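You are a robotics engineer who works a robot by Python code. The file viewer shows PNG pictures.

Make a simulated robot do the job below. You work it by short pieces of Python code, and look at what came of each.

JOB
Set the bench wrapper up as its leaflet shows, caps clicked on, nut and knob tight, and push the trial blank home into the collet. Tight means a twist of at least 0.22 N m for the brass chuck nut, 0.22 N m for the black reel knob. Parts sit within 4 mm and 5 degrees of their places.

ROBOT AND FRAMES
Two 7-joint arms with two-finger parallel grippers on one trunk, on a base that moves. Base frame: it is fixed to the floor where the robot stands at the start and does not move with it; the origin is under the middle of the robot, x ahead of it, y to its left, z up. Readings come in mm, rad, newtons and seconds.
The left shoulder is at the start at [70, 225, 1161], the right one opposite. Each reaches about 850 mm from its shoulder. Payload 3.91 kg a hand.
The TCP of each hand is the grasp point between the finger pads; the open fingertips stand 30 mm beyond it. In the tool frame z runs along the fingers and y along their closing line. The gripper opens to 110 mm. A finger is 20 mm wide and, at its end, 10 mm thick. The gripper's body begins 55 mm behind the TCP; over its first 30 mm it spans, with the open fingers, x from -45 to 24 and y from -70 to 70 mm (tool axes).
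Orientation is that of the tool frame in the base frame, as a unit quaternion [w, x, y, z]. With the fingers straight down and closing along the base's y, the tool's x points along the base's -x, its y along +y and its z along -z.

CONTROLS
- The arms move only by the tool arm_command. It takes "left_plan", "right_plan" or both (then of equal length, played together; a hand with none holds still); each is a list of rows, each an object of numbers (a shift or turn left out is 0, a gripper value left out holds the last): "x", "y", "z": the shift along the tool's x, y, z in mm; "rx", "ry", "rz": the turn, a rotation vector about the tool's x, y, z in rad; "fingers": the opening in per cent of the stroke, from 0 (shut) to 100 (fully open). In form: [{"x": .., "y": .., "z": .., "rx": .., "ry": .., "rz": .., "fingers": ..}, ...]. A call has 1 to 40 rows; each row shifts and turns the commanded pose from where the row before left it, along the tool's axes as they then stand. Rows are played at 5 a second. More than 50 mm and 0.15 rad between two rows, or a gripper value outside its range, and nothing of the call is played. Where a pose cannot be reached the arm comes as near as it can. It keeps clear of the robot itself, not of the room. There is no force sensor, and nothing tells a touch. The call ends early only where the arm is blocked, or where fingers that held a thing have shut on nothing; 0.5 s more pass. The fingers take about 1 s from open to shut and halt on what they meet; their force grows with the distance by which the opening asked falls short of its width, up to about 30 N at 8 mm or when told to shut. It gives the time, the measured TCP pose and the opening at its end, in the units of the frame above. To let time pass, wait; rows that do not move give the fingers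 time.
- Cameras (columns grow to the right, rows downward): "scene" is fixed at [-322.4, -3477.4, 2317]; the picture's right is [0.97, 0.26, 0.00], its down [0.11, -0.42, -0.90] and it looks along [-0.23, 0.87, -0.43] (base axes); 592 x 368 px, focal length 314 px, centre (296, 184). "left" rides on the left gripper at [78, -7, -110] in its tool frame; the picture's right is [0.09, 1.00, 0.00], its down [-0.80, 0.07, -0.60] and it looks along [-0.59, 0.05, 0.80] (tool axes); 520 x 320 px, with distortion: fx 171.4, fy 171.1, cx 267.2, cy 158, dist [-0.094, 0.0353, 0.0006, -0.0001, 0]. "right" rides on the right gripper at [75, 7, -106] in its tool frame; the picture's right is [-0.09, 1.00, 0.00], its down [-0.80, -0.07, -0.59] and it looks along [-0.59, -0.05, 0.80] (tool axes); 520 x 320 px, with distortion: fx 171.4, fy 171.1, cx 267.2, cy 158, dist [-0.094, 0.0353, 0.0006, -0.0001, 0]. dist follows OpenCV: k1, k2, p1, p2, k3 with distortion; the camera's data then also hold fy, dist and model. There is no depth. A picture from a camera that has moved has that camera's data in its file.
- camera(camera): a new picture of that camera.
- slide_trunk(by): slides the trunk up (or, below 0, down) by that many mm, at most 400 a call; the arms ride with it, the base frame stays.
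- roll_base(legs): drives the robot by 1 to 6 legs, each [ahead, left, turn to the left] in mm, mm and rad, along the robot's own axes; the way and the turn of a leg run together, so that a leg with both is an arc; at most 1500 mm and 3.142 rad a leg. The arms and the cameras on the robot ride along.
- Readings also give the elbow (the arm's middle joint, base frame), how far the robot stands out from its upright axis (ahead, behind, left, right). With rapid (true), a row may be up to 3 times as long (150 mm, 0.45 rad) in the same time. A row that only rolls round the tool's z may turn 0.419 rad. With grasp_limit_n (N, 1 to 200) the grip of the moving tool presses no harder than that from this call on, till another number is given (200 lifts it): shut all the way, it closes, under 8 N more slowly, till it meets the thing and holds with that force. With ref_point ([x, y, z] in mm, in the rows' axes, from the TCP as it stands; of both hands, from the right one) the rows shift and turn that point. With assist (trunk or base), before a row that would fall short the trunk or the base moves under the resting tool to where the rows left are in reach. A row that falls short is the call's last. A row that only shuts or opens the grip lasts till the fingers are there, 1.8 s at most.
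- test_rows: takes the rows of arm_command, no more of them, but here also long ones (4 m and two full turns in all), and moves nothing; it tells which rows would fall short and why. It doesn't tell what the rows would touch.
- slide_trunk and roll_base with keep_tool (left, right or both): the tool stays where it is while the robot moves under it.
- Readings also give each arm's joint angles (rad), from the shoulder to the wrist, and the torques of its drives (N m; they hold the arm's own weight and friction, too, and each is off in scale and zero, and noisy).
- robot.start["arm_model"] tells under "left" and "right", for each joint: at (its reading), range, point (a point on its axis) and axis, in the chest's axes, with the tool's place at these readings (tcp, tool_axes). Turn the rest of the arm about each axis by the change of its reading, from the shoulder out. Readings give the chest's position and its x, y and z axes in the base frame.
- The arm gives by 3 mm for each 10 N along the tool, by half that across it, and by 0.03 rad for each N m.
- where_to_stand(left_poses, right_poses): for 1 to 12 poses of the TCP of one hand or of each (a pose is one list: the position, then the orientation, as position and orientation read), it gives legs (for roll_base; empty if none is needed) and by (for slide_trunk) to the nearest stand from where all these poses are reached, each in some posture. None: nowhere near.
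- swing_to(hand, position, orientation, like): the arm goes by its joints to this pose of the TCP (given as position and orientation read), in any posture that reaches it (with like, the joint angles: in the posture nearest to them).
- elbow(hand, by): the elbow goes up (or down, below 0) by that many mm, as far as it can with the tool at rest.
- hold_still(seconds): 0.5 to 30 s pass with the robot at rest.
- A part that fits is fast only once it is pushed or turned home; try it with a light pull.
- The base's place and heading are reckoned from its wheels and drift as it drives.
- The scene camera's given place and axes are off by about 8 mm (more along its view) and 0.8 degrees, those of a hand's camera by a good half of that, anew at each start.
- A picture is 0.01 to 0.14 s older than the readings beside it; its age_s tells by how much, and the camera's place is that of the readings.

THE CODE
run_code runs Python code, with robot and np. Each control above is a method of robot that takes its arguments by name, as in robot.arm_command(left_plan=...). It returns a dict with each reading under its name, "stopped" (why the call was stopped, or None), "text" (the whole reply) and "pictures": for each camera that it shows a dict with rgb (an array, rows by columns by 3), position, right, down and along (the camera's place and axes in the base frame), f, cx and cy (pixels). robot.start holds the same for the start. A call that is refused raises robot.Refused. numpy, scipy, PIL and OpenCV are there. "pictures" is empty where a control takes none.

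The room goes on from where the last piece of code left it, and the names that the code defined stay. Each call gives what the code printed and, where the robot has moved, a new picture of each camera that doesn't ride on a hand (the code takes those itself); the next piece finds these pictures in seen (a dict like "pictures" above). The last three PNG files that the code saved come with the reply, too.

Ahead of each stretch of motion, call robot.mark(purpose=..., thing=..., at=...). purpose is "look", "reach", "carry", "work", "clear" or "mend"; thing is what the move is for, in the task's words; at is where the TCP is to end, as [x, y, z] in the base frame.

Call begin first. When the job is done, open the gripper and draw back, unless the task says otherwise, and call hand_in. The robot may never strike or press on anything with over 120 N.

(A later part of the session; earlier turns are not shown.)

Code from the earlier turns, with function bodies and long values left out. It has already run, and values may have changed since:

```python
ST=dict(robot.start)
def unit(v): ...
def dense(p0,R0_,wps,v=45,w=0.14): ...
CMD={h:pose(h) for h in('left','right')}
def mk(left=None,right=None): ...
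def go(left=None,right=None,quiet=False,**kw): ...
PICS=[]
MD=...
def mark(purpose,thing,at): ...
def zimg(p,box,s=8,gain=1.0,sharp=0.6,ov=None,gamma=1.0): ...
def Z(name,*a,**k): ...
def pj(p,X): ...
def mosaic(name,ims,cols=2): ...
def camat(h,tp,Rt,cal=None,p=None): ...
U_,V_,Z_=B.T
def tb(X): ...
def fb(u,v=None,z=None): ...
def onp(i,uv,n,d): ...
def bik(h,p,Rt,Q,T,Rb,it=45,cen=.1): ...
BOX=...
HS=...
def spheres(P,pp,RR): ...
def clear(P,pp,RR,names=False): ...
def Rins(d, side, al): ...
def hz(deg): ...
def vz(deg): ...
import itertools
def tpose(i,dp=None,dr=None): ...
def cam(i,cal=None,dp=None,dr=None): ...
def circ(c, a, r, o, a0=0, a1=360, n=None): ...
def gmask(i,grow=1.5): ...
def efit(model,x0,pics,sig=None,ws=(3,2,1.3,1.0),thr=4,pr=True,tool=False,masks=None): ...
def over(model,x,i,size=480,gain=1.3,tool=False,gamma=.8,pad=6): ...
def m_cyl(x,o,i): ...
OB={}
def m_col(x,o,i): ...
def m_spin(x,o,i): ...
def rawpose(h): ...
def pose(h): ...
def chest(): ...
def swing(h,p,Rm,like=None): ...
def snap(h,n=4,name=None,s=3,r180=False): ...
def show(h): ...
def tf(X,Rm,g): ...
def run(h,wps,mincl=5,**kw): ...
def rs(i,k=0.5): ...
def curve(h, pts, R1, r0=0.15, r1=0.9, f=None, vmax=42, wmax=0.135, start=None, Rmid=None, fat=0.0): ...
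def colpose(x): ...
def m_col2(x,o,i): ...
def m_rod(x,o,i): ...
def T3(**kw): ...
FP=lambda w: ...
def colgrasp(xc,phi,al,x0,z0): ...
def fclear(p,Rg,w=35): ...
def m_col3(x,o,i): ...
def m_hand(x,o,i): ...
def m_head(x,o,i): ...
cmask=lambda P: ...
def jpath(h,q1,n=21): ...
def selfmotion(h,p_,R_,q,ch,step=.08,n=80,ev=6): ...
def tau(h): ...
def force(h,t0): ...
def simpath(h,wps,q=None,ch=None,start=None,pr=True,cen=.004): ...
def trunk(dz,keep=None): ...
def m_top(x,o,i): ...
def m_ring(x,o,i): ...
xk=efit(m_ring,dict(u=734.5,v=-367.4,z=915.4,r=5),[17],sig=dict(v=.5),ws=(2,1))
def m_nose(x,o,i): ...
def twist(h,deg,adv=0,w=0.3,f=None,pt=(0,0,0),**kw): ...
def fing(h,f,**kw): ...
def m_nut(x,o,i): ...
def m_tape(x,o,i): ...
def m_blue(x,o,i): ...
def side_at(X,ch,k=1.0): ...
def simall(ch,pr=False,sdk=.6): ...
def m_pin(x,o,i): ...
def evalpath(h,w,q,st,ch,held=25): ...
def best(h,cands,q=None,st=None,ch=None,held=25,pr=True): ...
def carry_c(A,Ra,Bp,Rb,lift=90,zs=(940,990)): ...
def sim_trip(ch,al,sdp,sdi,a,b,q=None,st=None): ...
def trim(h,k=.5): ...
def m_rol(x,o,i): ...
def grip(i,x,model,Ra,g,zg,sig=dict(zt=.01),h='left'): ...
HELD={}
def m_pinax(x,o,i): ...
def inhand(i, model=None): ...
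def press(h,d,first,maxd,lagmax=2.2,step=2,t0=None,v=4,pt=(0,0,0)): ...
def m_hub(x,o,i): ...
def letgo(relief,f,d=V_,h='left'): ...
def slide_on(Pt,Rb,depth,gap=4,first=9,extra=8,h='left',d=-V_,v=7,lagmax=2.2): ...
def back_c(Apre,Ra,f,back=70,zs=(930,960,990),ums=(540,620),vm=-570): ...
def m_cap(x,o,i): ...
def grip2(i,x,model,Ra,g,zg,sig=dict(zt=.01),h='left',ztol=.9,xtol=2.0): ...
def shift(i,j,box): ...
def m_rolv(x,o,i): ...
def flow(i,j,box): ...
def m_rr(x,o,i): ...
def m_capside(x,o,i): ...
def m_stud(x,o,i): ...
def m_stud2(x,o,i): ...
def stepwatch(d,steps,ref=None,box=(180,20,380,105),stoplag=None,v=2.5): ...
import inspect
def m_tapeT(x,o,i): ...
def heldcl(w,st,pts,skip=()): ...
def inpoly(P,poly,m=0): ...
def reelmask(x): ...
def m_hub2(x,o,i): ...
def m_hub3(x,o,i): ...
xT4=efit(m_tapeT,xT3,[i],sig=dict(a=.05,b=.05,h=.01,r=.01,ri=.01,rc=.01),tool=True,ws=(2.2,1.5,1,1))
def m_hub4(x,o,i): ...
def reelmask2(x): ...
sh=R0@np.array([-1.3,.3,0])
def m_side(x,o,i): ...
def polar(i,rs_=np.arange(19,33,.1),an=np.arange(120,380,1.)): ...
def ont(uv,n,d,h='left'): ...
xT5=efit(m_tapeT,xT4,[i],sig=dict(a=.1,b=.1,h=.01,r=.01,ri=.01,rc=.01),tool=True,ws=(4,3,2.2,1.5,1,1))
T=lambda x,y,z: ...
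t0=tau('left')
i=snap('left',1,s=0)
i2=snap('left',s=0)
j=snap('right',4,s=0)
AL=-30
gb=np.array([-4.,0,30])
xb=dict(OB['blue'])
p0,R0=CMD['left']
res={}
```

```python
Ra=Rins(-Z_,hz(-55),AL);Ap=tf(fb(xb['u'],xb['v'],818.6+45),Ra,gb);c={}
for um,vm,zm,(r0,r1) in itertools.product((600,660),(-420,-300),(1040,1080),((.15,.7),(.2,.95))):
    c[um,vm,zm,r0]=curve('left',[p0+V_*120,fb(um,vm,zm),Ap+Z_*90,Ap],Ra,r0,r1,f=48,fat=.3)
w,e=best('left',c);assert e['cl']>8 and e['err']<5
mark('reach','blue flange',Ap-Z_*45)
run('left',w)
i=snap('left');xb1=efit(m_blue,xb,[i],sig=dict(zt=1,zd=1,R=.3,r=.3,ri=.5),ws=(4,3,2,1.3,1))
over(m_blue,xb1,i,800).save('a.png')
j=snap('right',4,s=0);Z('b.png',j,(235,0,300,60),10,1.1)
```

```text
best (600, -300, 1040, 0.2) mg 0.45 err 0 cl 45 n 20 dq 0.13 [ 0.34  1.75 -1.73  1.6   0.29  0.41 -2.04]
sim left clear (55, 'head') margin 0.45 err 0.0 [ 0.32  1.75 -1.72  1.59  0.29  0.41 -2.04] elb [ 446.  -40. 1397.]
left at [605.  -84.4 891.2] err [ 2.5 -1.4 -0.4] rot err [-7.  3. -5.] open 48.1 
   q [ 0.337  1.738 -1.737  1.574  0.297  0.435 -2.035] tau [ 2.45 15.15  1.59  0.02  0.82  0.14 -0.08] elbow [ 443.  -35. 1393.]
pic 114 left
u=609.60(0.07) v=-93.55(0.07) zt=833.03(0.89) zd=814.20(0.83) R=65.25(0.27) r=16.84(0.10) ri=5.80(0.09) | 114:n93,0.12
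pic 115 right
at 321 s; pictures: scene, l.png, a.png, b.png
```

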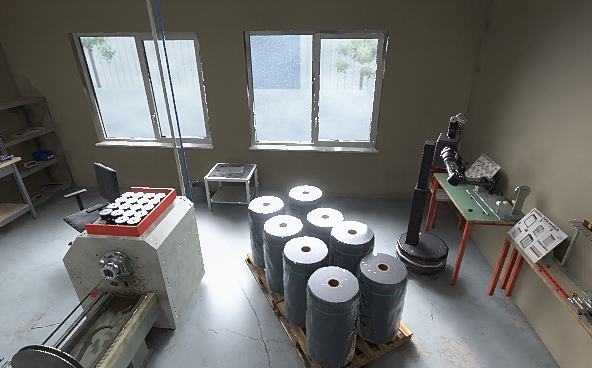

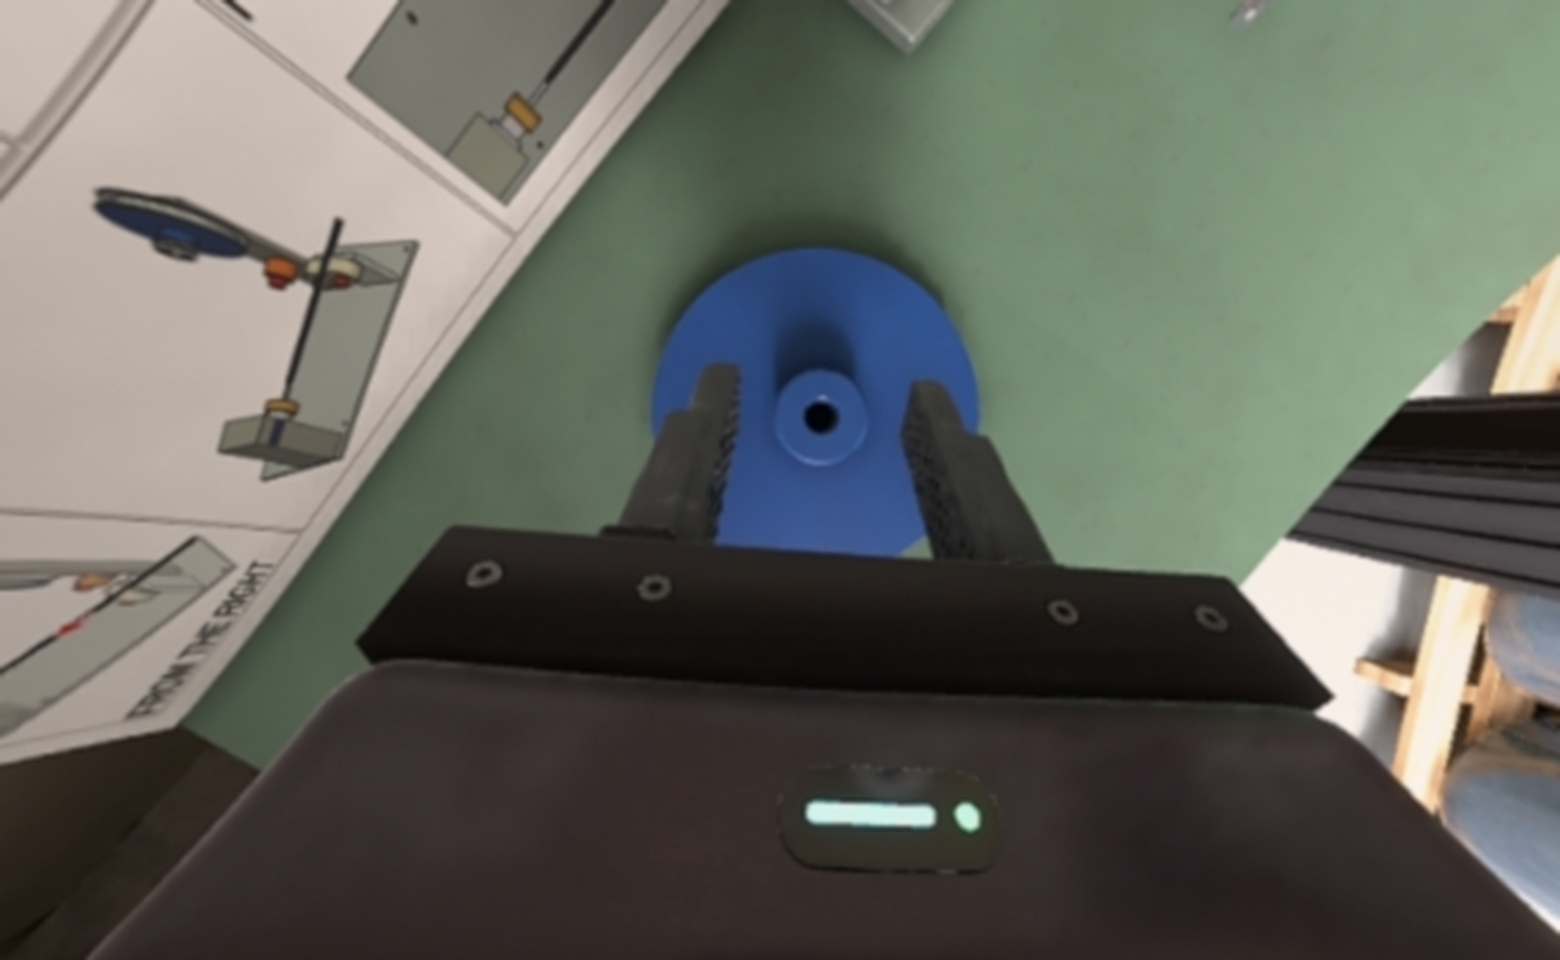

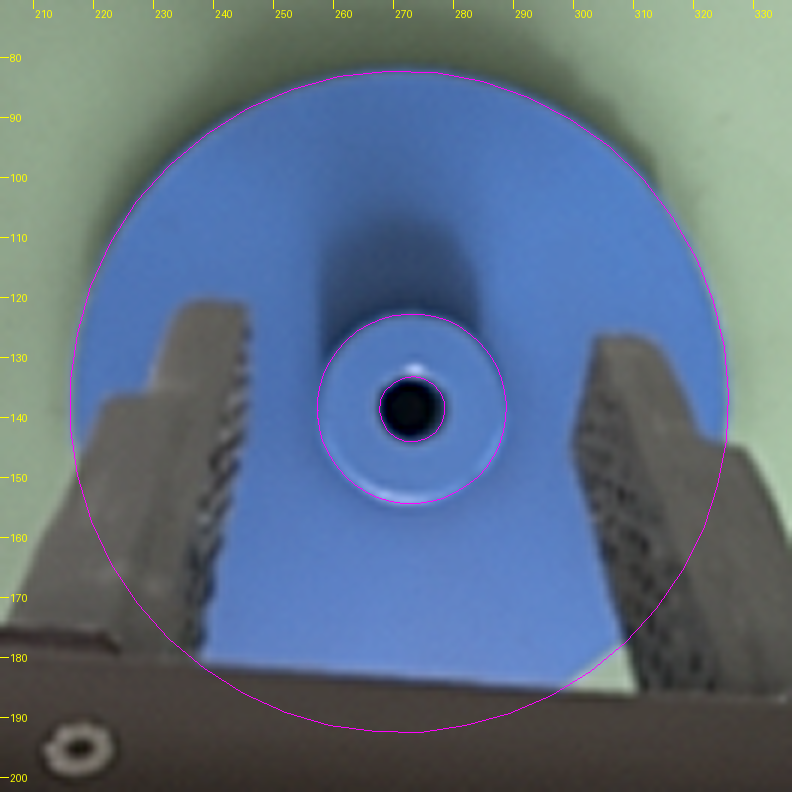

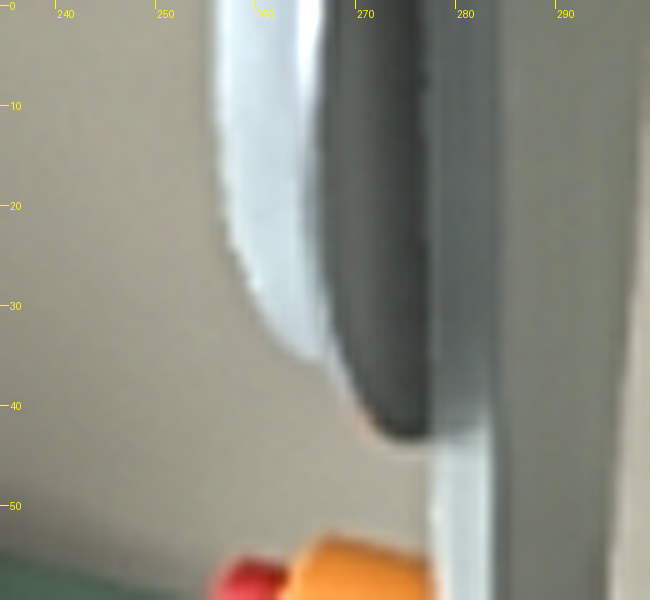

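```python
for k_ in('blue','blue2'):BOX.pop(k_,None)
ig=grip2(114,xb1,m_blue,Ra,gb,819.3,sig=dict(zt=.5,zd=.5,R=.1,r=.1,ri=.3))
print(ST['left_opening'])
```

```text
sim left clear (78, 'table') margin 0.79 err 0.0 [ 0.32  1.6  -1.77  1.45  0.35  0.4  -2.01] elb [ 459.  -44. 1355.]
left at [603.5 -83.6 846.8] err [ 0.5  0.5 -0.5] rot err [ 4. -3. -4.] open 47.8 
   q [ 0.307  1.592 -1.772  1.438  0.372  0.407 -2.009] tau [ 2.19 14.22  1.13 -0.44  0.83  0.16 -0.03] elbow [ 458.  -39. 1353.]
pic 116 left
u=610.73(0.07) v=-93.82(0.06) zt=832.73(0.58) zd=812.79(0.33) R=65.20(0.12) r=16.15(0.09) ri=6.12(0.13) | 116:n88,0.19
off [ 0.583 -0.981  0.949]
left at [603.8 -83.2 846.8] err [ 0.8  0.9 -0.5] rot err [-2.  2. -6.] open 32.8 
   q [ 0.307  1.59  -1.77   1.431  0.37   0.415 -2.005] tau [ 2.86 14.41  1.28 -0.3   0.44 -0.32 -0.03] elbow [ 458.  -39. 1353.]
pic 117 left
u=611.00(0.06) v=-93.84(0.06) zt=832.97(0.50) zd=813.05(0.27) R=65.22(0.10) r=16.23(0.07) ri=6.24(0.09) | 117:n74,0.20
axis [-0.501  0.001  0.865] top [ 4.433 -0.132 18.425] lowest corner z 815.7154905410158
32.8
at 323 s; pictures: scene, g.png
```

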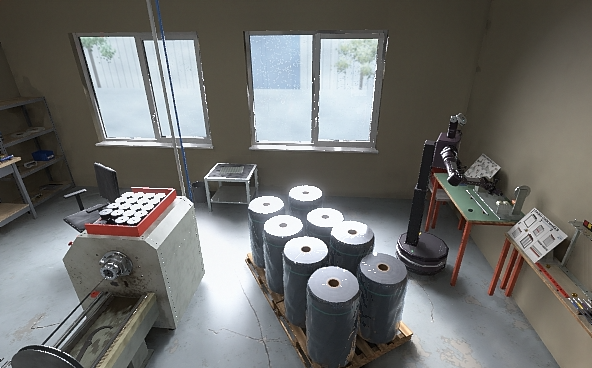

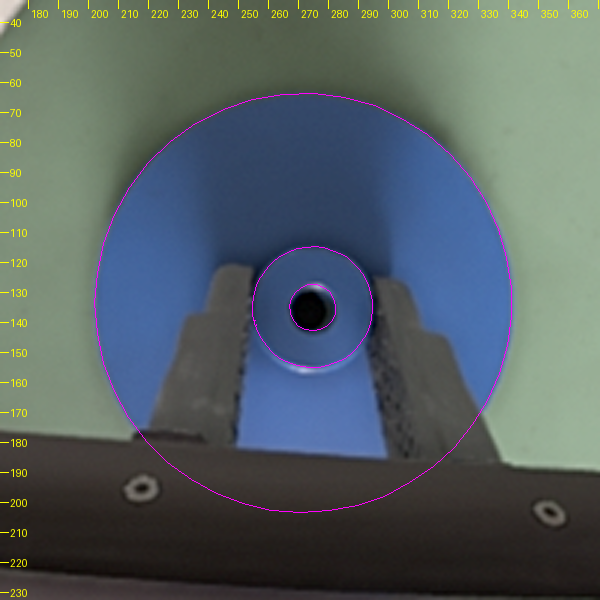

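```python
HELD['tip']=HELD['top']+23*HELD['ax']+np.array([-.5,0,-.3])
ptsB=circ(HELD['tip'],HELD['ax'],66,np.array([50.,0,0]),n=18)
Rb=Rins(-V_,vz(-10),AL);Bp=tf(fb(854.5,-657,1034),Rb,HELD['tip']);A,Ra_=CMD['left'];c={}
for um,vm,zm,lf,(r0,r1) in itertools.product((640,720,800),(-420,-500),(1070,1110),(200,260),((.1,.6),(.15,.9))):
    w=curve('left',[A+Z_*lf-V_*20,fb(um,vm,zm),Bp],Rb,r0,r1,start=(A,Ra_),vmax=38,wmax=.12)
    if heldcl(w,(A,Ra_),ptsB,('table','stud','or'))[0]>40:c[um,vm,zm,lf,r0]=w
w,e=best('left',c);print(len(c),heldcl(w,(A,Ra_),ptsB,('table','stud')));assert e['cl']>8 and e['err']<5
mark('carry','blue flange',Bp-V_*53)
run('left',w)
i=snap('left')
def m_blueT(x,o,i):
    n=unit(HELD['ax']+np.array([x['a']*.866,x['b'],x['a']*.5]));t=np.array([x['x'],x['y'],x['z']])
    return [circ(t+n*20,n,x['R'],o+[20,0,0],n=80),circ(t+n*1,n,x['r'],o+[20,0,0],n=40)]
xB=efit(m_blueT,dict(x=4,y=0,z=18.2,a=0,b=0,R=65.2,r=16.9),[i],sig=dict(a=.05,b=.02,R=.1,r=.1),tool=True,ws=(2,1.3,1))
Z('a.png',i,(250,112,298,160),18,1.6)
```

```text
best (640, -420, 1110, 200, 0.15) mg 0.31 err 0 cl 61 n 25 dq 0.13 [ 0.83  0.81 -1.5   1.36  0.43  0.18 -0.25]
26 (37, 'or')
sim left clear (75, 'head') margin 0.31 err 0.0 [ 0.81  0.81 -1.46  1.36  0.41  0.19 -0.26] elb [ 567. -198. 1217.]
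left at [ 841.2 -619.8 1035.7] err [-1.1  0.5 -0.6] rot err [-0.  2. -3.] open 32.8 
   q [ 0.824  0.834 -1.492  1.382  0.429  0.185 -0.25 ] tau [16.    3.45  8.07  4.77  2.25  0.51 -0.02] elbow [ 569. -187. 1222.]
pic 118 left
x=4.38(0.15) y=-0.10(0.13) z=18.03(0.25) a=-0.01(0.00) b=0.00(0.00) R=65.18(0.10) r=16.98(0.07) | 118:n76,0.10
at 329 s; pictures: scene, l.png, a.png
```

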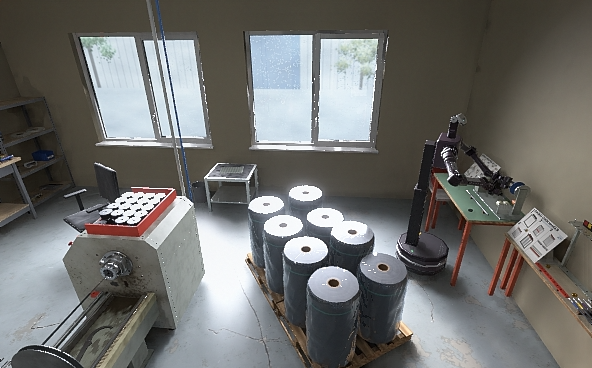

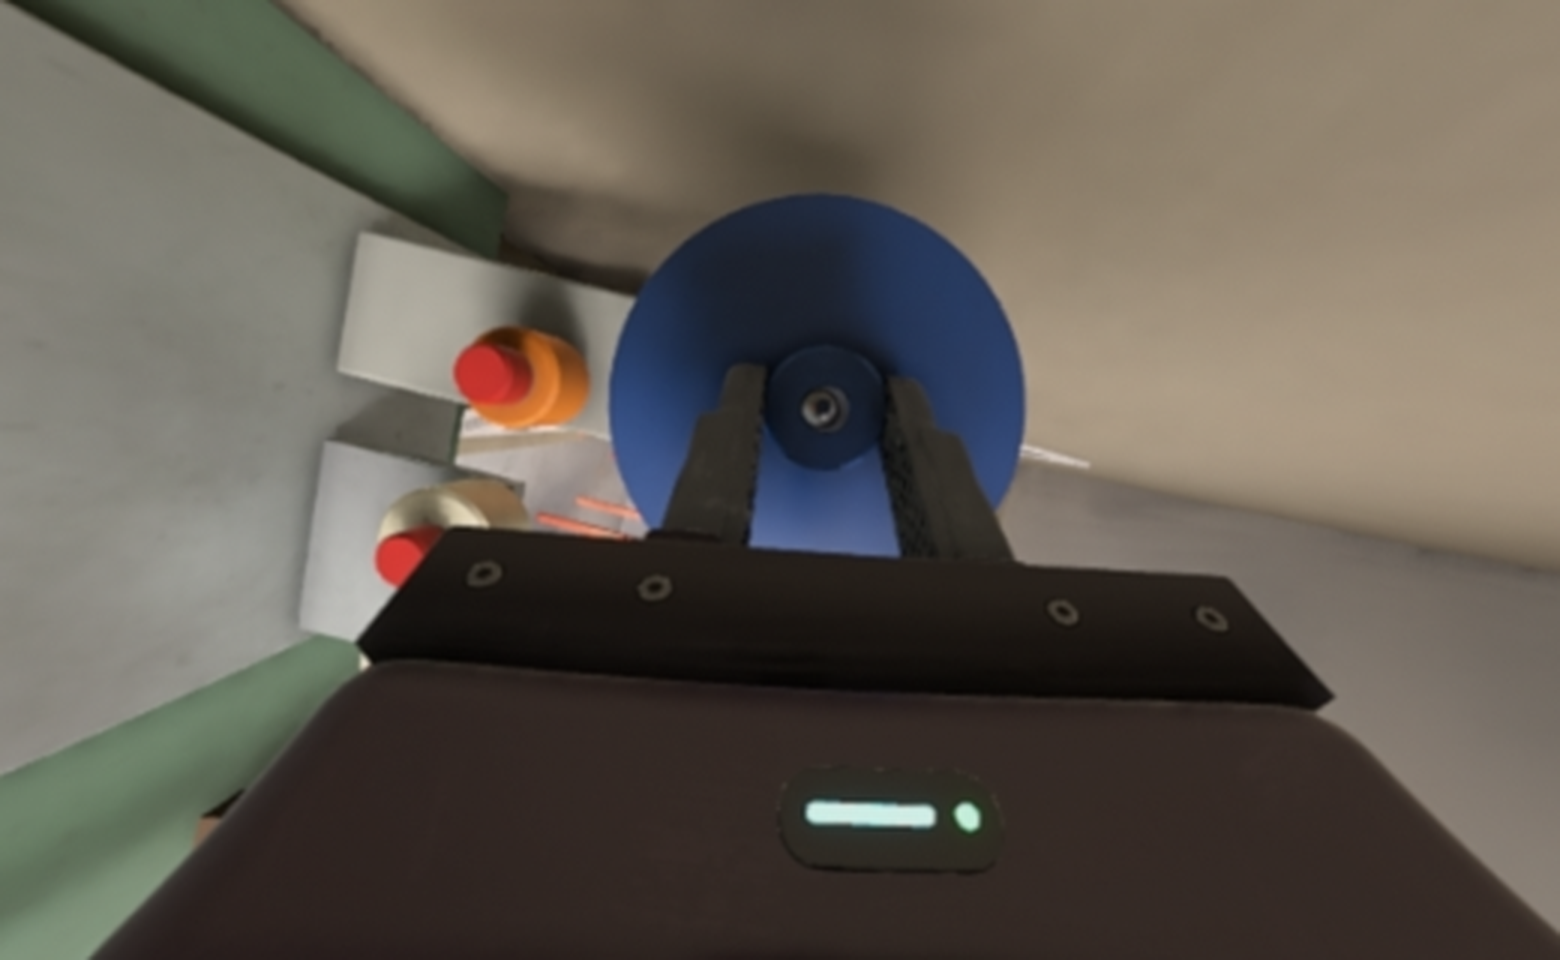

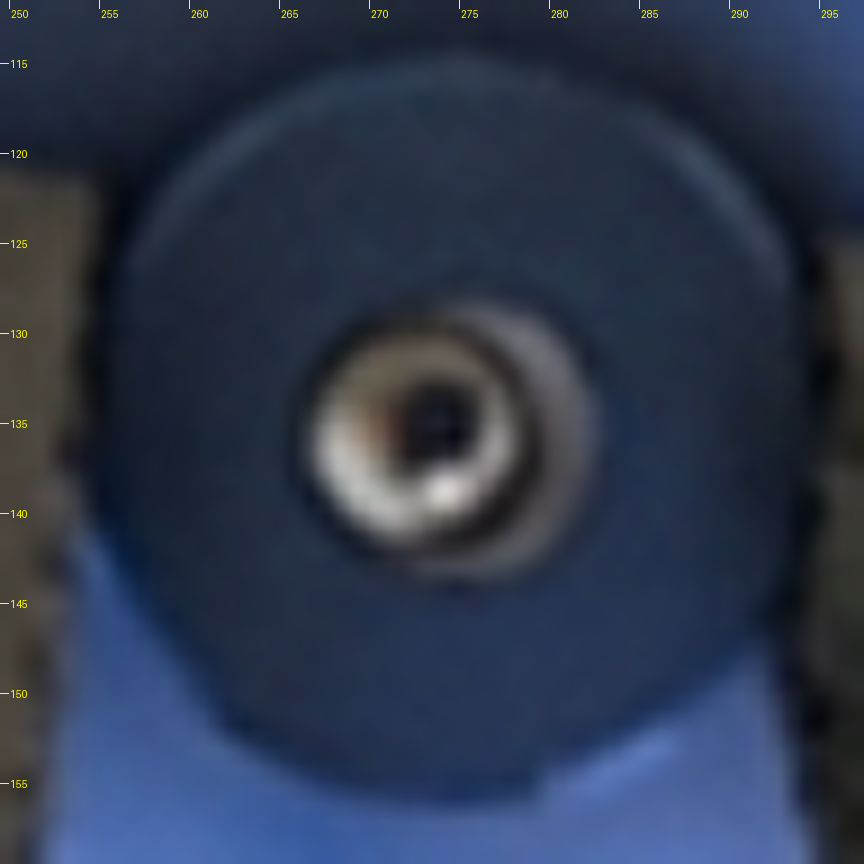

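```python
c=camat('left',np.zeros(3),np.eye(3));n=unit(HELD['ax']+np.array([xB['a']*.866,xB['b'],xB['a']*.5]));t=np.array([xB['x'],xB['y'],xB['z']]);print(n)
for d in(0,23,38,55):print(d,pj(c,(t+n*d)[None]),pj(c,(t+HELD['ax']*d)[None]))
tp,tR=tpose(118);print('tip',tb(tp+tR@(t+23*n)),'axis',tb(tR@n))
for uv,v in(((273.2,134.9),-672),((272.5,135.5),-690)): print(tb(onp(118,uv,V_,v)))
for v in(-672,-690):print(pj(cam(118),fb(854.5,v,1034)[None]))
Z('a.png',118,(262,124,286,148),36,1.6,ov=[(pj(c,circ(t+n*d,n,r,c['position']+[20,0,0])),col) for d,r,col in((0,6.5,'yellow'),(23,6.5,'cyan'),(38,3,'magenta'),(55,6,'lime'))])
```

```text
[-0.507  0.003  0.862]
0 [[275.022 135.547]] [[275.022 135.547]]
23 [[272.965 136.206]] [[272.932 136.05 ]]
38 [[271.911 136.544]] [[271.861 136.308]]
55 [[270.914 136.864]] [[270.847 136.552]]
tip [ 853.735 -656.248 1032.904] axis [-0.015 -1.    -0.   ]
[ 855.502 -672.    1033.796]
[ 855.245 -690.    1034.338]
[[273.14  135.893]]
[[272.044 136.06 ]]
at 329 s; pictures: a.png
```

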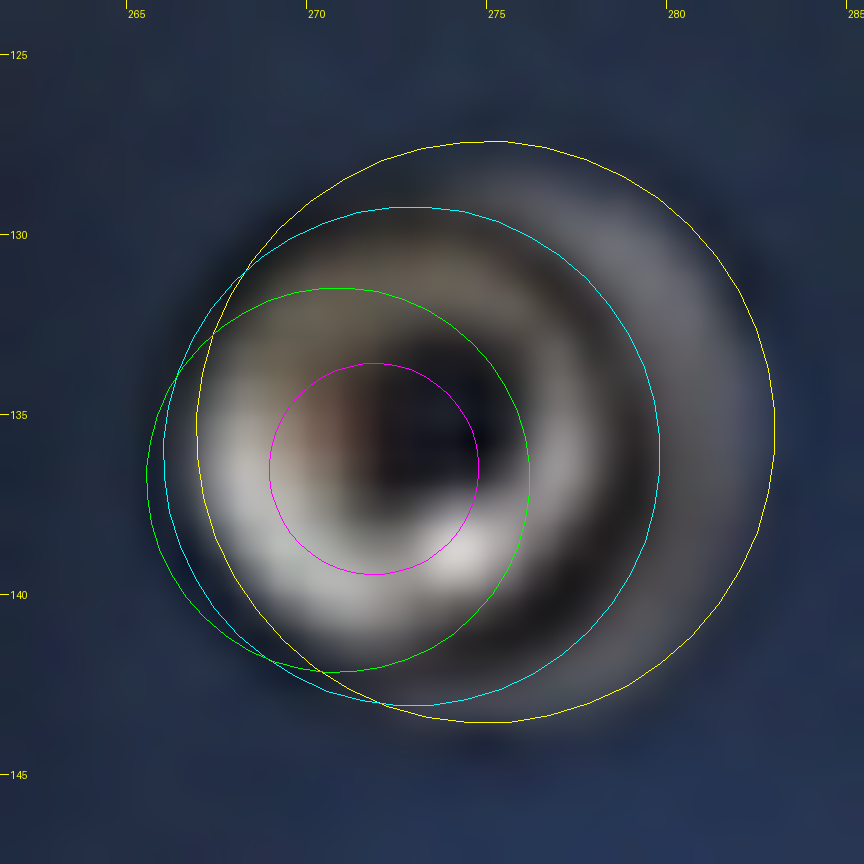

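```python
HELD['tip']=t+23*unit(n+HELD['ax']);rs(118,.7)
P1_=tf(fb(855.2,-682,1034.1),Rb,HELD['tip'])
run('left',[dict(p=P1_+V_*18,R=Rb),dict(p=P1_,v=6)])
i=snap('left',s=0);tp,tR=tpose(i);print('tip',tb(tp+tR@HELD['tip']));t0=tau('left')
Z('a.png',i,(262,124,286,148),36,1.6,ov=[(pj(c,circ(t+n*d,n,r,c['position']+[20,0,0])),col) for d,r,col in((0,6.8,'yellow'),(13,3,'magenta'),(30,6,'lime'))])
```

```text
sim left clear (67, 'stud') margin 1.05 err 0.0 [ 0.84  0.75 -1.49  1.33  0.41  0.15 -0.26] elb [ 575. -215. 1213.]
left at [ 843.6 -645.6 1033.6] err [ 0.9 -0.1 -2.8] rot err [ 2. -3.  2.] open 32.8 
   q [ 0.831  0.764 -1.484  1.346  0.419  0.15  -0.271] tau [16.87  3.61  7.88  5.1   2.18  0.45 -0.11] elbow [ 570. -206. 1214.]
pic 119 left
tip [ 855.367 -682.362 1031.056]
at 330 s; pictures: scene, a.png
```

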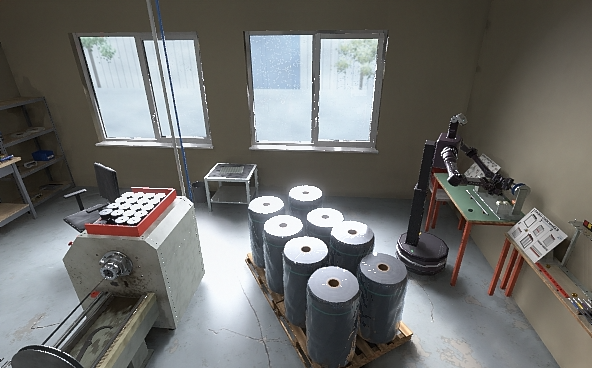

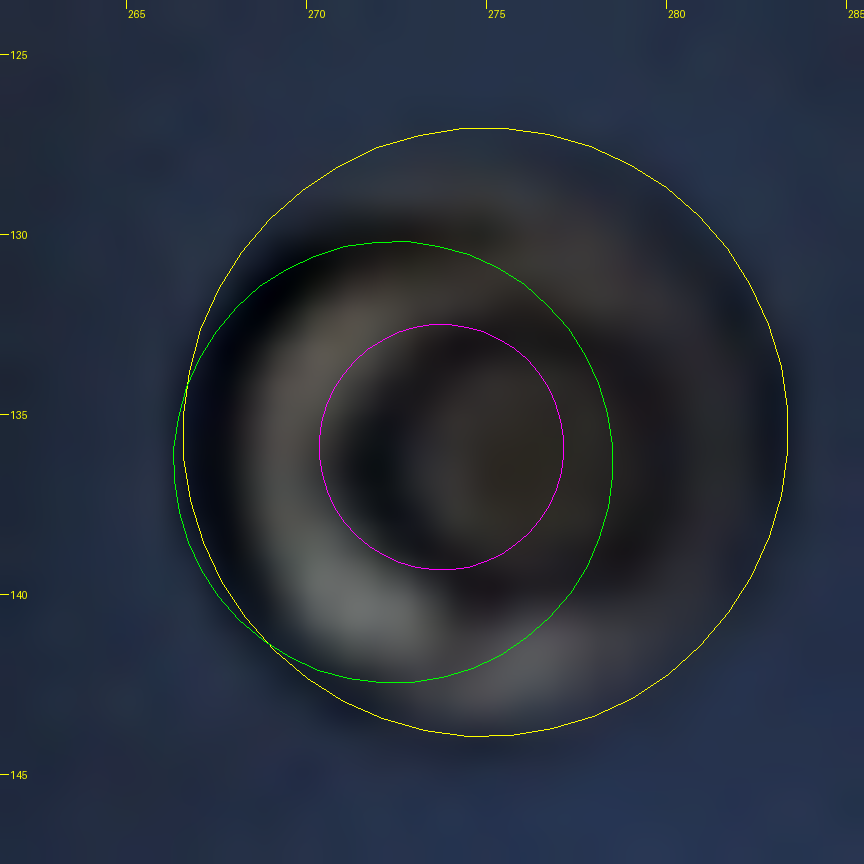

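```python
p0=CMD['left'][0]+Z_*2.0
go(left=[dict(p=p0-V_*3),dict(p=p0-V_*15,v=3)],quiet=True);F=force('left',t0);p_,R_=pose('left');lag=(CMD['left'][0]-p_)@-V_;print('lag',lag,tb(p_+R_@HELD['tip']))
if lag<2.5:
    mark('work','blue flange',p0-V_*26)
    lag=press('left',-V_,11,20,2.5,2,t0=t0,v=4,pt=HELD['tip'])
i=snap('left',s=0);j=snap('right',4,s=0)
mosaic('a.png',[zimg(i,(245,106,305,166),12,1.6),zimg(j,(225,0,285,60),12,1.1)])
```

```text
push (u,v,z) [ 0.1 -1.7 -0.8] twist [-0.12 -0.04  0.11]
lag 0.47122689718251115 [ 855.49  -696.455 1035.542]
s 11.0 lag -1.0 pt [ 855.8 -708.9 1034.6] open 32.8   push (u,v,z) [ 2.  -3.4 -2.5] twist [-0.34 -0.17  0.03]
s 13.0 lag 1.1 pt [ 856.3 -708.9 1034.9] open 32.8   push (u,v,z) [ 2.4 -3.8 -2.9] twist [-0.37 -0.18 -0.03]
s 15.0 lag 1.2 pt [ 856.2 -710.7 1035.3] open 32.8   push (u,v,z) [ 4.6 -8.1 -4. ] twist [-0.17 -0.09 -0.09]
s 17.0 lag 3.2 pt [ 856.2 -710.7 1035.5] open 32.8   push (u,v,z) [ 0.9 -6.  -1.3] twist [-0.15 -0.06  0.06]
pic 120 left
pic 121 right
at 334 s; pictures: scene, a.png
```

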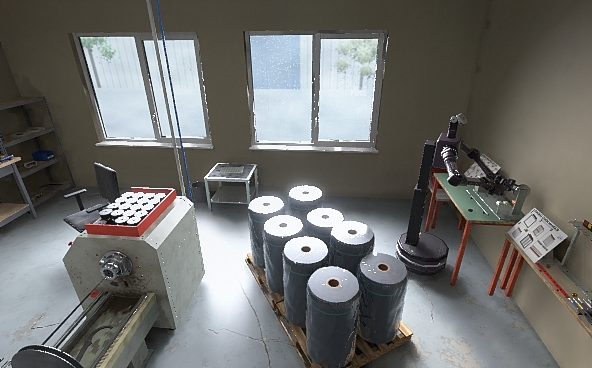

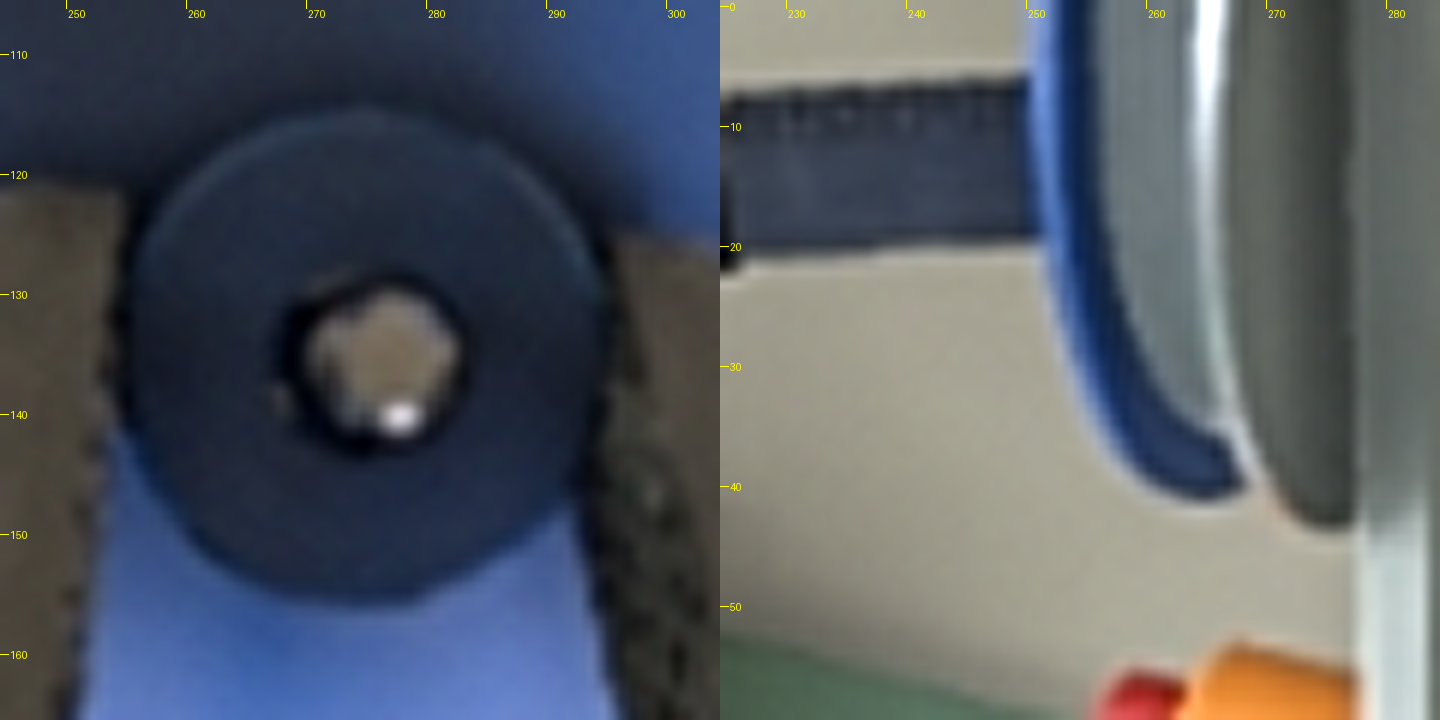

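```python
FL=dict(u=855.6,z=1034.6,vf=-687.7)
BOX['flange']=((789,-712,968),(922,-705,1101))
print(OB['knob'])
K=fb(477.5,-698.5,808);L=[]
for i_ in range(len(PICS)):
    try:
        c_=cam(i_);uv=pj(c_,K[None])[0];d=(K-c_['position'])
        if d@c_['along']>0.3*np.linalg.norm(d) and 5<uv[0]<515 and 5<uv[1]<315 and gmask(i_)[int(uv[1]*4),int(uv[0]*4)]==0: L.append((round(np.linalg.norm(d)),i_,uv.round(),round(np.degrees(np.arcsin(-d[2]/np.linalg.norm(d))))))
    except Exception as e: pass
L.sort(key=lambda a:a[0]);print(L[:30])
mosaic('a.png',[zimg(i_,(int(uv[0])-20,int(uv[1])-20,int(uv[0])+20,int(uv[1])+20),10,1.8,gamma=.7) for _,i_,uv,_e in L[:8]],4)
print(ST['right_elbow'] if 'right_elbow' in ST else ST.keys(), tb(pose('right')[0]),tb(pose('right')[1].T))
```

```text
{'u': np.float64(477.662025151021), 'v': np.float64(-698.4175268822428), 'zt': np.float64(815.8318139251733), 'zb': np.float64(805.3436886336974), 'r': np.float64(19.657981865315897)}
[(206, 45, array([390.,  39.]), 47), (240, 44, array([362.,  59.]), 54), (363, 5, array([284., 164.]), 82), (365, 6, array([287., 168.]), 80), (563, 1, array([226., 134.]), 59), (752, 0, array([ 94., 107.]), 41)]
[302.1, -975.2, 1263.4] [ 596.426 -819.424 1057.4  ] [[ 0.5    0.272  0.822]
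 [ 0.48  -0.877 -0.002]
 [ 0.721  0.395 -0.569]]
at 334 s; pictures: a.png
```

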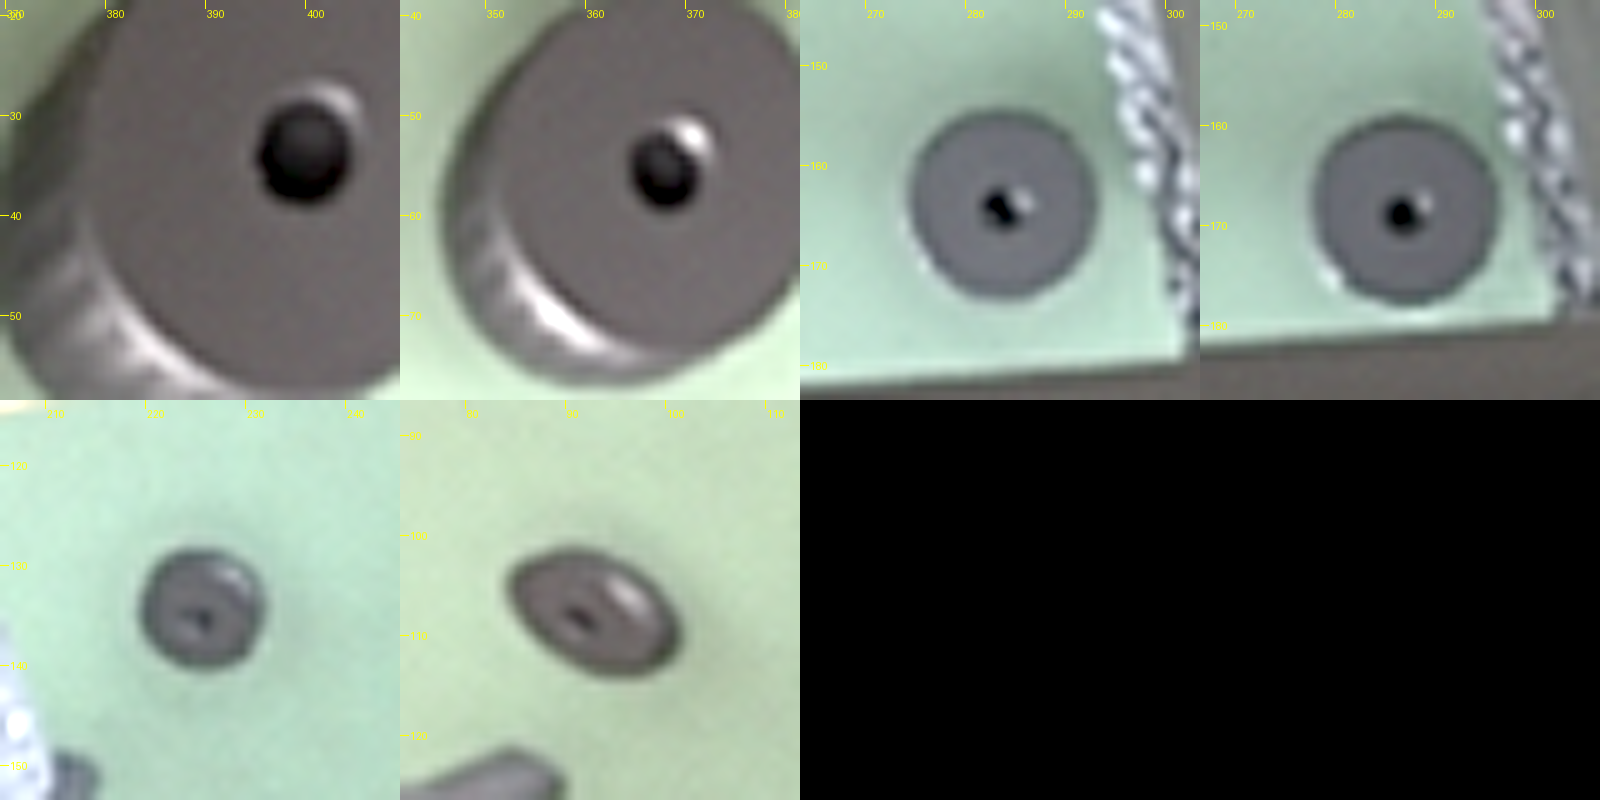

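```python
print(tb(onp(120,(276.9,134.8),V_,-673)),tb(onp(119,(275.8,136.3),V_,-673)))
BOX['stud']=((837,-731,1016),(873,-672,1052))
xk=dict(OB['knob']);gk=np.array([0,0,30.])
p0,R0=CMD['left'];p0=p0+V_*2.5;res={}
for ph in(-120,-100,-80,-60,-40,-20,0):
    Ra=Rins(-Z_,hz(ph),0);Ap=tf(fb(xk['u'],xk['v'],802+45),Ra,gk);c={}
    for um,vm,zm,(r0,r1) in itertools.product((600,700),(-540,-600),(980,1030),((.1,.7),(.15,.95))):
        c[um,vm,zm,r0]=curve('left',[p0+unit(V_-R0[:,2])*80,fb(um,vm,zm),Ap+Z_*50,Ap],Ra,r0,r1,f=56,fat=.3,start=(p0,R0))
    print(ph,end=' ');res[ph]=best('left',c,st=(p0,R0))
    seqs,pl,n_=mk(left=[dict(p=p0)]+res[ph][0]+[dict(p=Ap-Z_*45)]);print('    ',robot.test_rows(**pl)['text'][:400])
```

```text
Traceback (most recent call last):
  File "code135", line 1, in <module>
    print(tb(onp(120,(276.9,134.8),V_,-673)),tb(onp(119,(275.8,136.3),V_,-673)))
             ~~~^^^^^^^^^^^^^^^^^^^^^^^^^^^
  File "code15", line 6, in onp
    o,r=ray(cam(i),*uv);return o+r*(d-o@n)/(r@n)
        ~~~^^^^^^^^^^^^
  File "code2", line 8, in ray
    n=cv2.undistortPointsIter(np.array([[[u,v]]],float),K(p),D(p),None,None,(3,100,1e-9))[0,0]
                                                        ~^^^
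TypeError: 'numpy.ndarray' object is not callable
at 334 s; pictures: none, as the robot has not moved
```

```python
import linecache,re
defs={}
for n_ in range(1,140):
    for l in linecache.getlines('code%d'%n_):
        m=re.match(r'def (\w+)\(',l) or re.match(r'(\w+)=lambda',l)
        if m: defs.setdefault(m.group(1),[]).append((n_,l))
print([k for k in defs if not callable(globals().get(k))])
print(defs.get('K'))
```

```text
['K']
[(2, "def K(p): return np.array([[p['f'],0,p['cx']],[0,p.get('fy',p['f']),p['cy']],[0,0,1.]])\n")]
at 334 s; pictures: none, as the robot has not moved
```

```python
def K(p): return np.array([[p['f'],0,p['cx']],[0,p.get('fy',p['f']),p['cy']],[0,0,1.]])
print(tb(onp(120,(276.9,134.8),V_,-673)),tb(onp(119,(275.8,136.3),V_,-673)))
BOX['stud']=((837,-731,1016),(873,-672,1052))
xk=dict(OB['knob']);gk=np.array([0,0,30.])
p0,R0=CMD['left'];p0=p0+V_*2.5;res={}
for ph in(-120,-100,-80,-60,-40,-20,0):
    Ra=Rins(-Z_,hz(ph),0);Ap=tf(fb(xk['u'],xk['v'],802+45),Ra,gk);c={}
    for um,vm,zm,(r0,r1) in itertools.product((600,700),(-540,-600),(980,1030),((.1,.7),(.15,.95))):
        c[um,vm,zm,r0]=curve('left',[p0+unit(V_-R0[:,2])*80,fb(um,vm,zm),Ap+Z_*50,Ap],Ra,r0,r1,f=56,fat=.3,start=(p0,R0))
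    print(ph,end=' ');res[ph]=best('left',c,st=(p0,R0))
    seqs,pl,n_=mk(left=[dict(p=p0)]+res[ph][0]+[dict(p=Ap-Z_*45)]);print('    ',robot.test_rows(**pl)['text'][:400])
```

```text
[ 856.747 -673.    1034.881] [ 855.508 -673.    1032.937]
-120 best (600, -600, 1030, 0.15) mg 0.25 err 0 cl 61 n 26 dq 0.16 [ 1.41 -0.15 -2.2   1.44 -0.96 -0.09 -1.64]
     every row is in reach
-100 best (700, -600, 1030, 0.15) mg 0.27 err 0 cl 61 n 24 dq 0.16 [ 1.38 -0.13 -2.17  1.43 -0.99 -0.11 -1.32]
     every row is in reach
-80 best (700, -600, 1030, 0.15) mg 0.31 err 0 cl 61 n 23 dq 0.16 [ 1.32 -0.09 -2.08  1.42 -1.05 -0.18 -1.03]
     every row is in reach
-60 best (700, -600, 1030, 0.15) mg 0.30 err 0 cl 61 n 21 dq 0.17 [ 1.26 -0.06 -2.01  1.4  -1.11 -0.24 -0.73]
     every row is in reach
-40 best (700, -600, 980, 0.15) mg 0.26 err 0 cl 60 n 20 dq 0.17 [ 1.21 -0.03 -1.94  1.39 -1.16 -0.29 -0.43]
     every row is in reach
-20 best (700, -600, 980, 0.1) mg 0.21 err 0 cl 61 n 20 dq 0.15 [ 1.2  -0.03 -1.92  1.39 -1.17 -0.31 -0.09]
     every row is in reach
0 best (700, -600, 980, 0.1) mg 0.14 err 0 cl 61 n 19 dq 0.17 [ 1.14 -0.01 -1.85  1.37 -1.22 -0.37  0.22]
     every row is in reach
at 334 s; pictures: scene
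```

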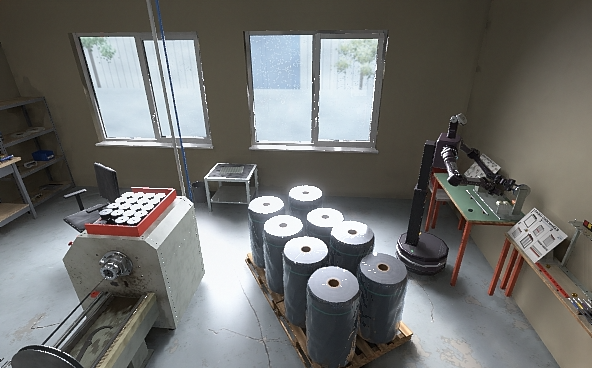

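```python
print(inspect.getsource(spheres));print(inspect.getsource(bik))
am=robot.start['arm_model']['left'];print([j_['range'] for j_ in (am['joints'] if 'joints' in am else am)] if True else '')
def armsph(h,q=None,pR=None):
    q=np.array(ST[h+'_joint angles'] if q is None else q,float)[None];p_,R_=pR or CMD[h]
    Q,e,mg,P,pp,RR=bik(h,p_,R_,q,*chest(),it=8,cen=.004);C,r=spheres(P,pp,RR);return Q[0],C[0],r
def selfcl(w,st=None,q=None):
    _,Cr,rr=armsph('right');m=1e9
    for p_,R_,f in dense(*(st or CMD['left']),w):
        q,C,r=armsph('left',q,(p_,R_));m=min(m,(np.linalg.norm(C[:,None]-Cr[None],axis=2)-r[:,None]-rr[None]).min())
    return m
for ph in res: print(ph,selfcl(res[ph][0],(p0,R0)))
```

```text
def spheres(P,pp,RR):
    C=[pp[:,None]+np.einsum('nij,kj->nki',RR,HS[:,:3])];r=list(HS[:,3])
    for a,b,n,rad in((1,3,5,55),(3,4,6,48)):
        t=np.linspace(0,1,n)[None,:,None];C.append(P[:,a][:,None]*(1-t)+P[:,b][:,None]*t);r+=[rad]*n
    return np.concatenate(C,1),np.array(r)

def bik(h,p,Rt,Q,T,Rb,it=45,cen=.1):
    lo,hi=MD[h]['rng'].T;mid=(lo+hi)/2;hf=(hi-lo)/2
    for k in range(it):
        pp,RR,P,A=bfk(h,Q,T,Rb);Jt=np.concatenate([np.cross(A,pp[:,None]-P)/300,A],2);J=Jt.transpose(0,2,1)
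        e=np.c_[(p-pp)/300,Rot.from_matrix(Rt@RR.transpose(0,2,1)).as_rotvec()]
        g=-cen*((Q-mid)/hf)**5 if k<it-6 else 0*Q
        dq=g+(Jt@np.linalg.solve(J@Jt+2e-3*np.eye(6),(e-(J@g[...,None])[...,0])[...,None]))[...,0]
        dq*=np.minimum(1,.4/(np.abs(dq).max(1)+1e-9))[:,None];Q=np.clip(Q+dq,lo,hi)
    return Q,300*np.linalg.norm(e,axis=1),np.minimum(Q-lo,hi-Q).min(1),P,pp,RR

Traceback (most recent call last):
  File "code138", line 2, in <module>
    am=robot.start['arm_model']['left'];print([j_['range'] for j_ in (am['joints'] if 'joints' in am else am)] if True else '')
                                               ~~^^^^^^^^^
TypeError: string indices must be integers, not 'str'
at 334 s; pictures: none, as the robot has not moved
```

```python
print(MD['left']['rng'],HS)
def armsph(h,q=None,pR=None):
    q=np.array(ST[h+'_joint angles'] if q is None else q,float)[None];p_,R_=pR or CMD[h]
    Q,e,mg,P,pp,RR=bik(h,p_,R_,q,*chest(),it=8,cen=.004);C,r=spheres(P,pp,RR);return Q[0],C[0],r
def selfcl(w,st=None,q=None):
    _,Cr,rr=armsph('right');m=1e9
    for p_,R_,f in dense(*(st or CMD['left']),w):
        q,C,r=armsph('left',q,(p_,R_));m=min(m,(np.linalg.norm(C[:,None]-Cr[None],axis=2)-r[:,None]-rr[None]).min())
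    return m
for ph in res: print(ph,selfcl(res[ph][0],(p0,R0)))
for th in(-200,-180,-150,-120,-90,-60,-40,-20,0,20,40,90,120):
    Rq=Rins(-V_,vz(th),0);Pq=tf(fb(855.5,-688,1034),Rq,[0,0,33.5]);q=np.array([[.9,.64,-1.32,1.04,.02,.84,-.55-np.radians(th)]])
    Q,e,mg,P,pp,RR=bik('left',Pq,Rq,q,*chest(),it=10,cen=.004);print(th,Q.round(2),e.round(1),clear(P,pp,RR,True))
```

```text
[[-1.152  2.967]
 [-0.401  2.566]
 [-2.566  2.566]
 [ 0.035  2.513]
 [-1.466  1.466]
 [-2.007  2.007]
 [-3.002  3.002]] [[   0.  -42.  -80.   27.]
 [   0.    0.  -80.   27.]
 [   0.   42.  -80.   27.]
 [ -20.    0.  -75.   27.]
 [   0.    0. -120.   38.]
 [   0.    0. -155.   38.]
 [   0.    0. -190.   45.]
 [  80.    0. -115.   25.]
 [  50.    0. -125.   20.]]
-120 35.939692439990054
-100 25.218356685418044
-80 30.68719913041582
-60 38.49449322221379
-40 41.42724743239624
-20 41.13574743910459
0 40.058275336711645
-200 [[ 0.92  0.51 -1.33  0.74  0.01  1.    2.93]] [0.] (array([63.706]), ['wall'])
-180 [[ 0.92  0.51 -1.33  0.74  0.01  1.    2.58]] [0.] (array([62.5]), ['wall'])
-150 [[ 0.92  0.51 -1.33  0.74  0.02  1.    2.06]] [0.] (array([61.5]), ['wall'])
-120 [[ 0.92  0.51 -1.33  0.74  0.02  1.    1.54]] [0.] (array([46.127]), ['wall'])
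-90 [[ 0.92  0.51 -1.33  0.74  0.02  1.    1.01]] [0.] (array([40.5]), ['wall'])
-60 [[ 0.92  0.51 -1.33  0.74  0.02  1.    0.49]] [0.] (array([44.499]), ['wall'])
-40 [[ 0.92  0.51 -1.33  0.74  0.02  1.    0.14]] [0.] (array([23.215]), ['wall'])
-20 [[ 0.92  0.51 -1.33  0.74  0.02  1.   -0.21]] [0.] (array([9.323]), ['wall'])
0 [[ 0.92  0.51 -1.33  0.74  0.02  1.   -0.56]] [0.] (array([4.499]), ['wall'])
20 [[ 0.92  0.51 -1.33  0.74  0.02  1.   -0.91]] [0.] (array([9.324]), ['wall'])
40 [[ 0.92  0.51 -1.33  0.74  0.02  1.   -1.26]] [0.] (array([23.216]), ['wall'])
90 [[ 0.92  0.51 -1.33  0.74  0.02  1.   -2.13]] [0.] (array([40.5]), ['wall'])
120 [[ 0.92  0.51 -1.33  0.74  0.02  1.   -2.65]] [0.] (array([46.126]), ['wall'])
at 334 s; pictures: none, as the robot has not moved
```

```python
Ra=Rins(-Z_,hz(-20),0);Ap=tf(fb(xk['u'],xk['v'],802+45),Ra,gk)
mark('clear','blue flange',p0+V_*60)
letgo(2.5,48)
i0=snap('left',s=0)
mark('reach','black reel knob',Ap-Z_*45)
run('left',res[-20][0])
i=snap('left')
def m_knob(x,o,i): return m_cyl(x,o,i)
xk1=efit(m_knob,xk,[i],sig=dict(zt=1,zb=1,r=.3),ws=(4,3,2,1.3,1))
over(m_knob,xk1,i,700,gain=1.8).save('a.png')
j=snap('right',4,s=0);Z('b.png',j,(225,0,285,60),12,1.1)
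```

```text
pic 122 left
sim left clear (61, 'stud') margin 0.20 err 0.0 [ 1.19 -0.02 -1.92  1.39 -1.17 -0.32 -0.09] elb [ 582. -454. 1250.]
left at [ 476.2 -702.3  873.8] err [-1.5 -3.9 -3.2] rot err [-3. -5.  5.] open 55.9 
   q [ 1.183 -0.017 -1.918  1.4   -1.166 -0.337 -0.086] tau [15.02 -2.62  6.4   3.76  0.02 -0.04 -0.05] elbow [ 580. -444. 1248.]
pic 123 left
u=475.16(0.45) v=-699.71(0.11) zt=815.72(1.01) zb=810.39(1.32) r=20.20(0.14) | 123:n54,0.11
pic 124 right
at 340 s; pictures: scene, l.png, a.png, b.png
```

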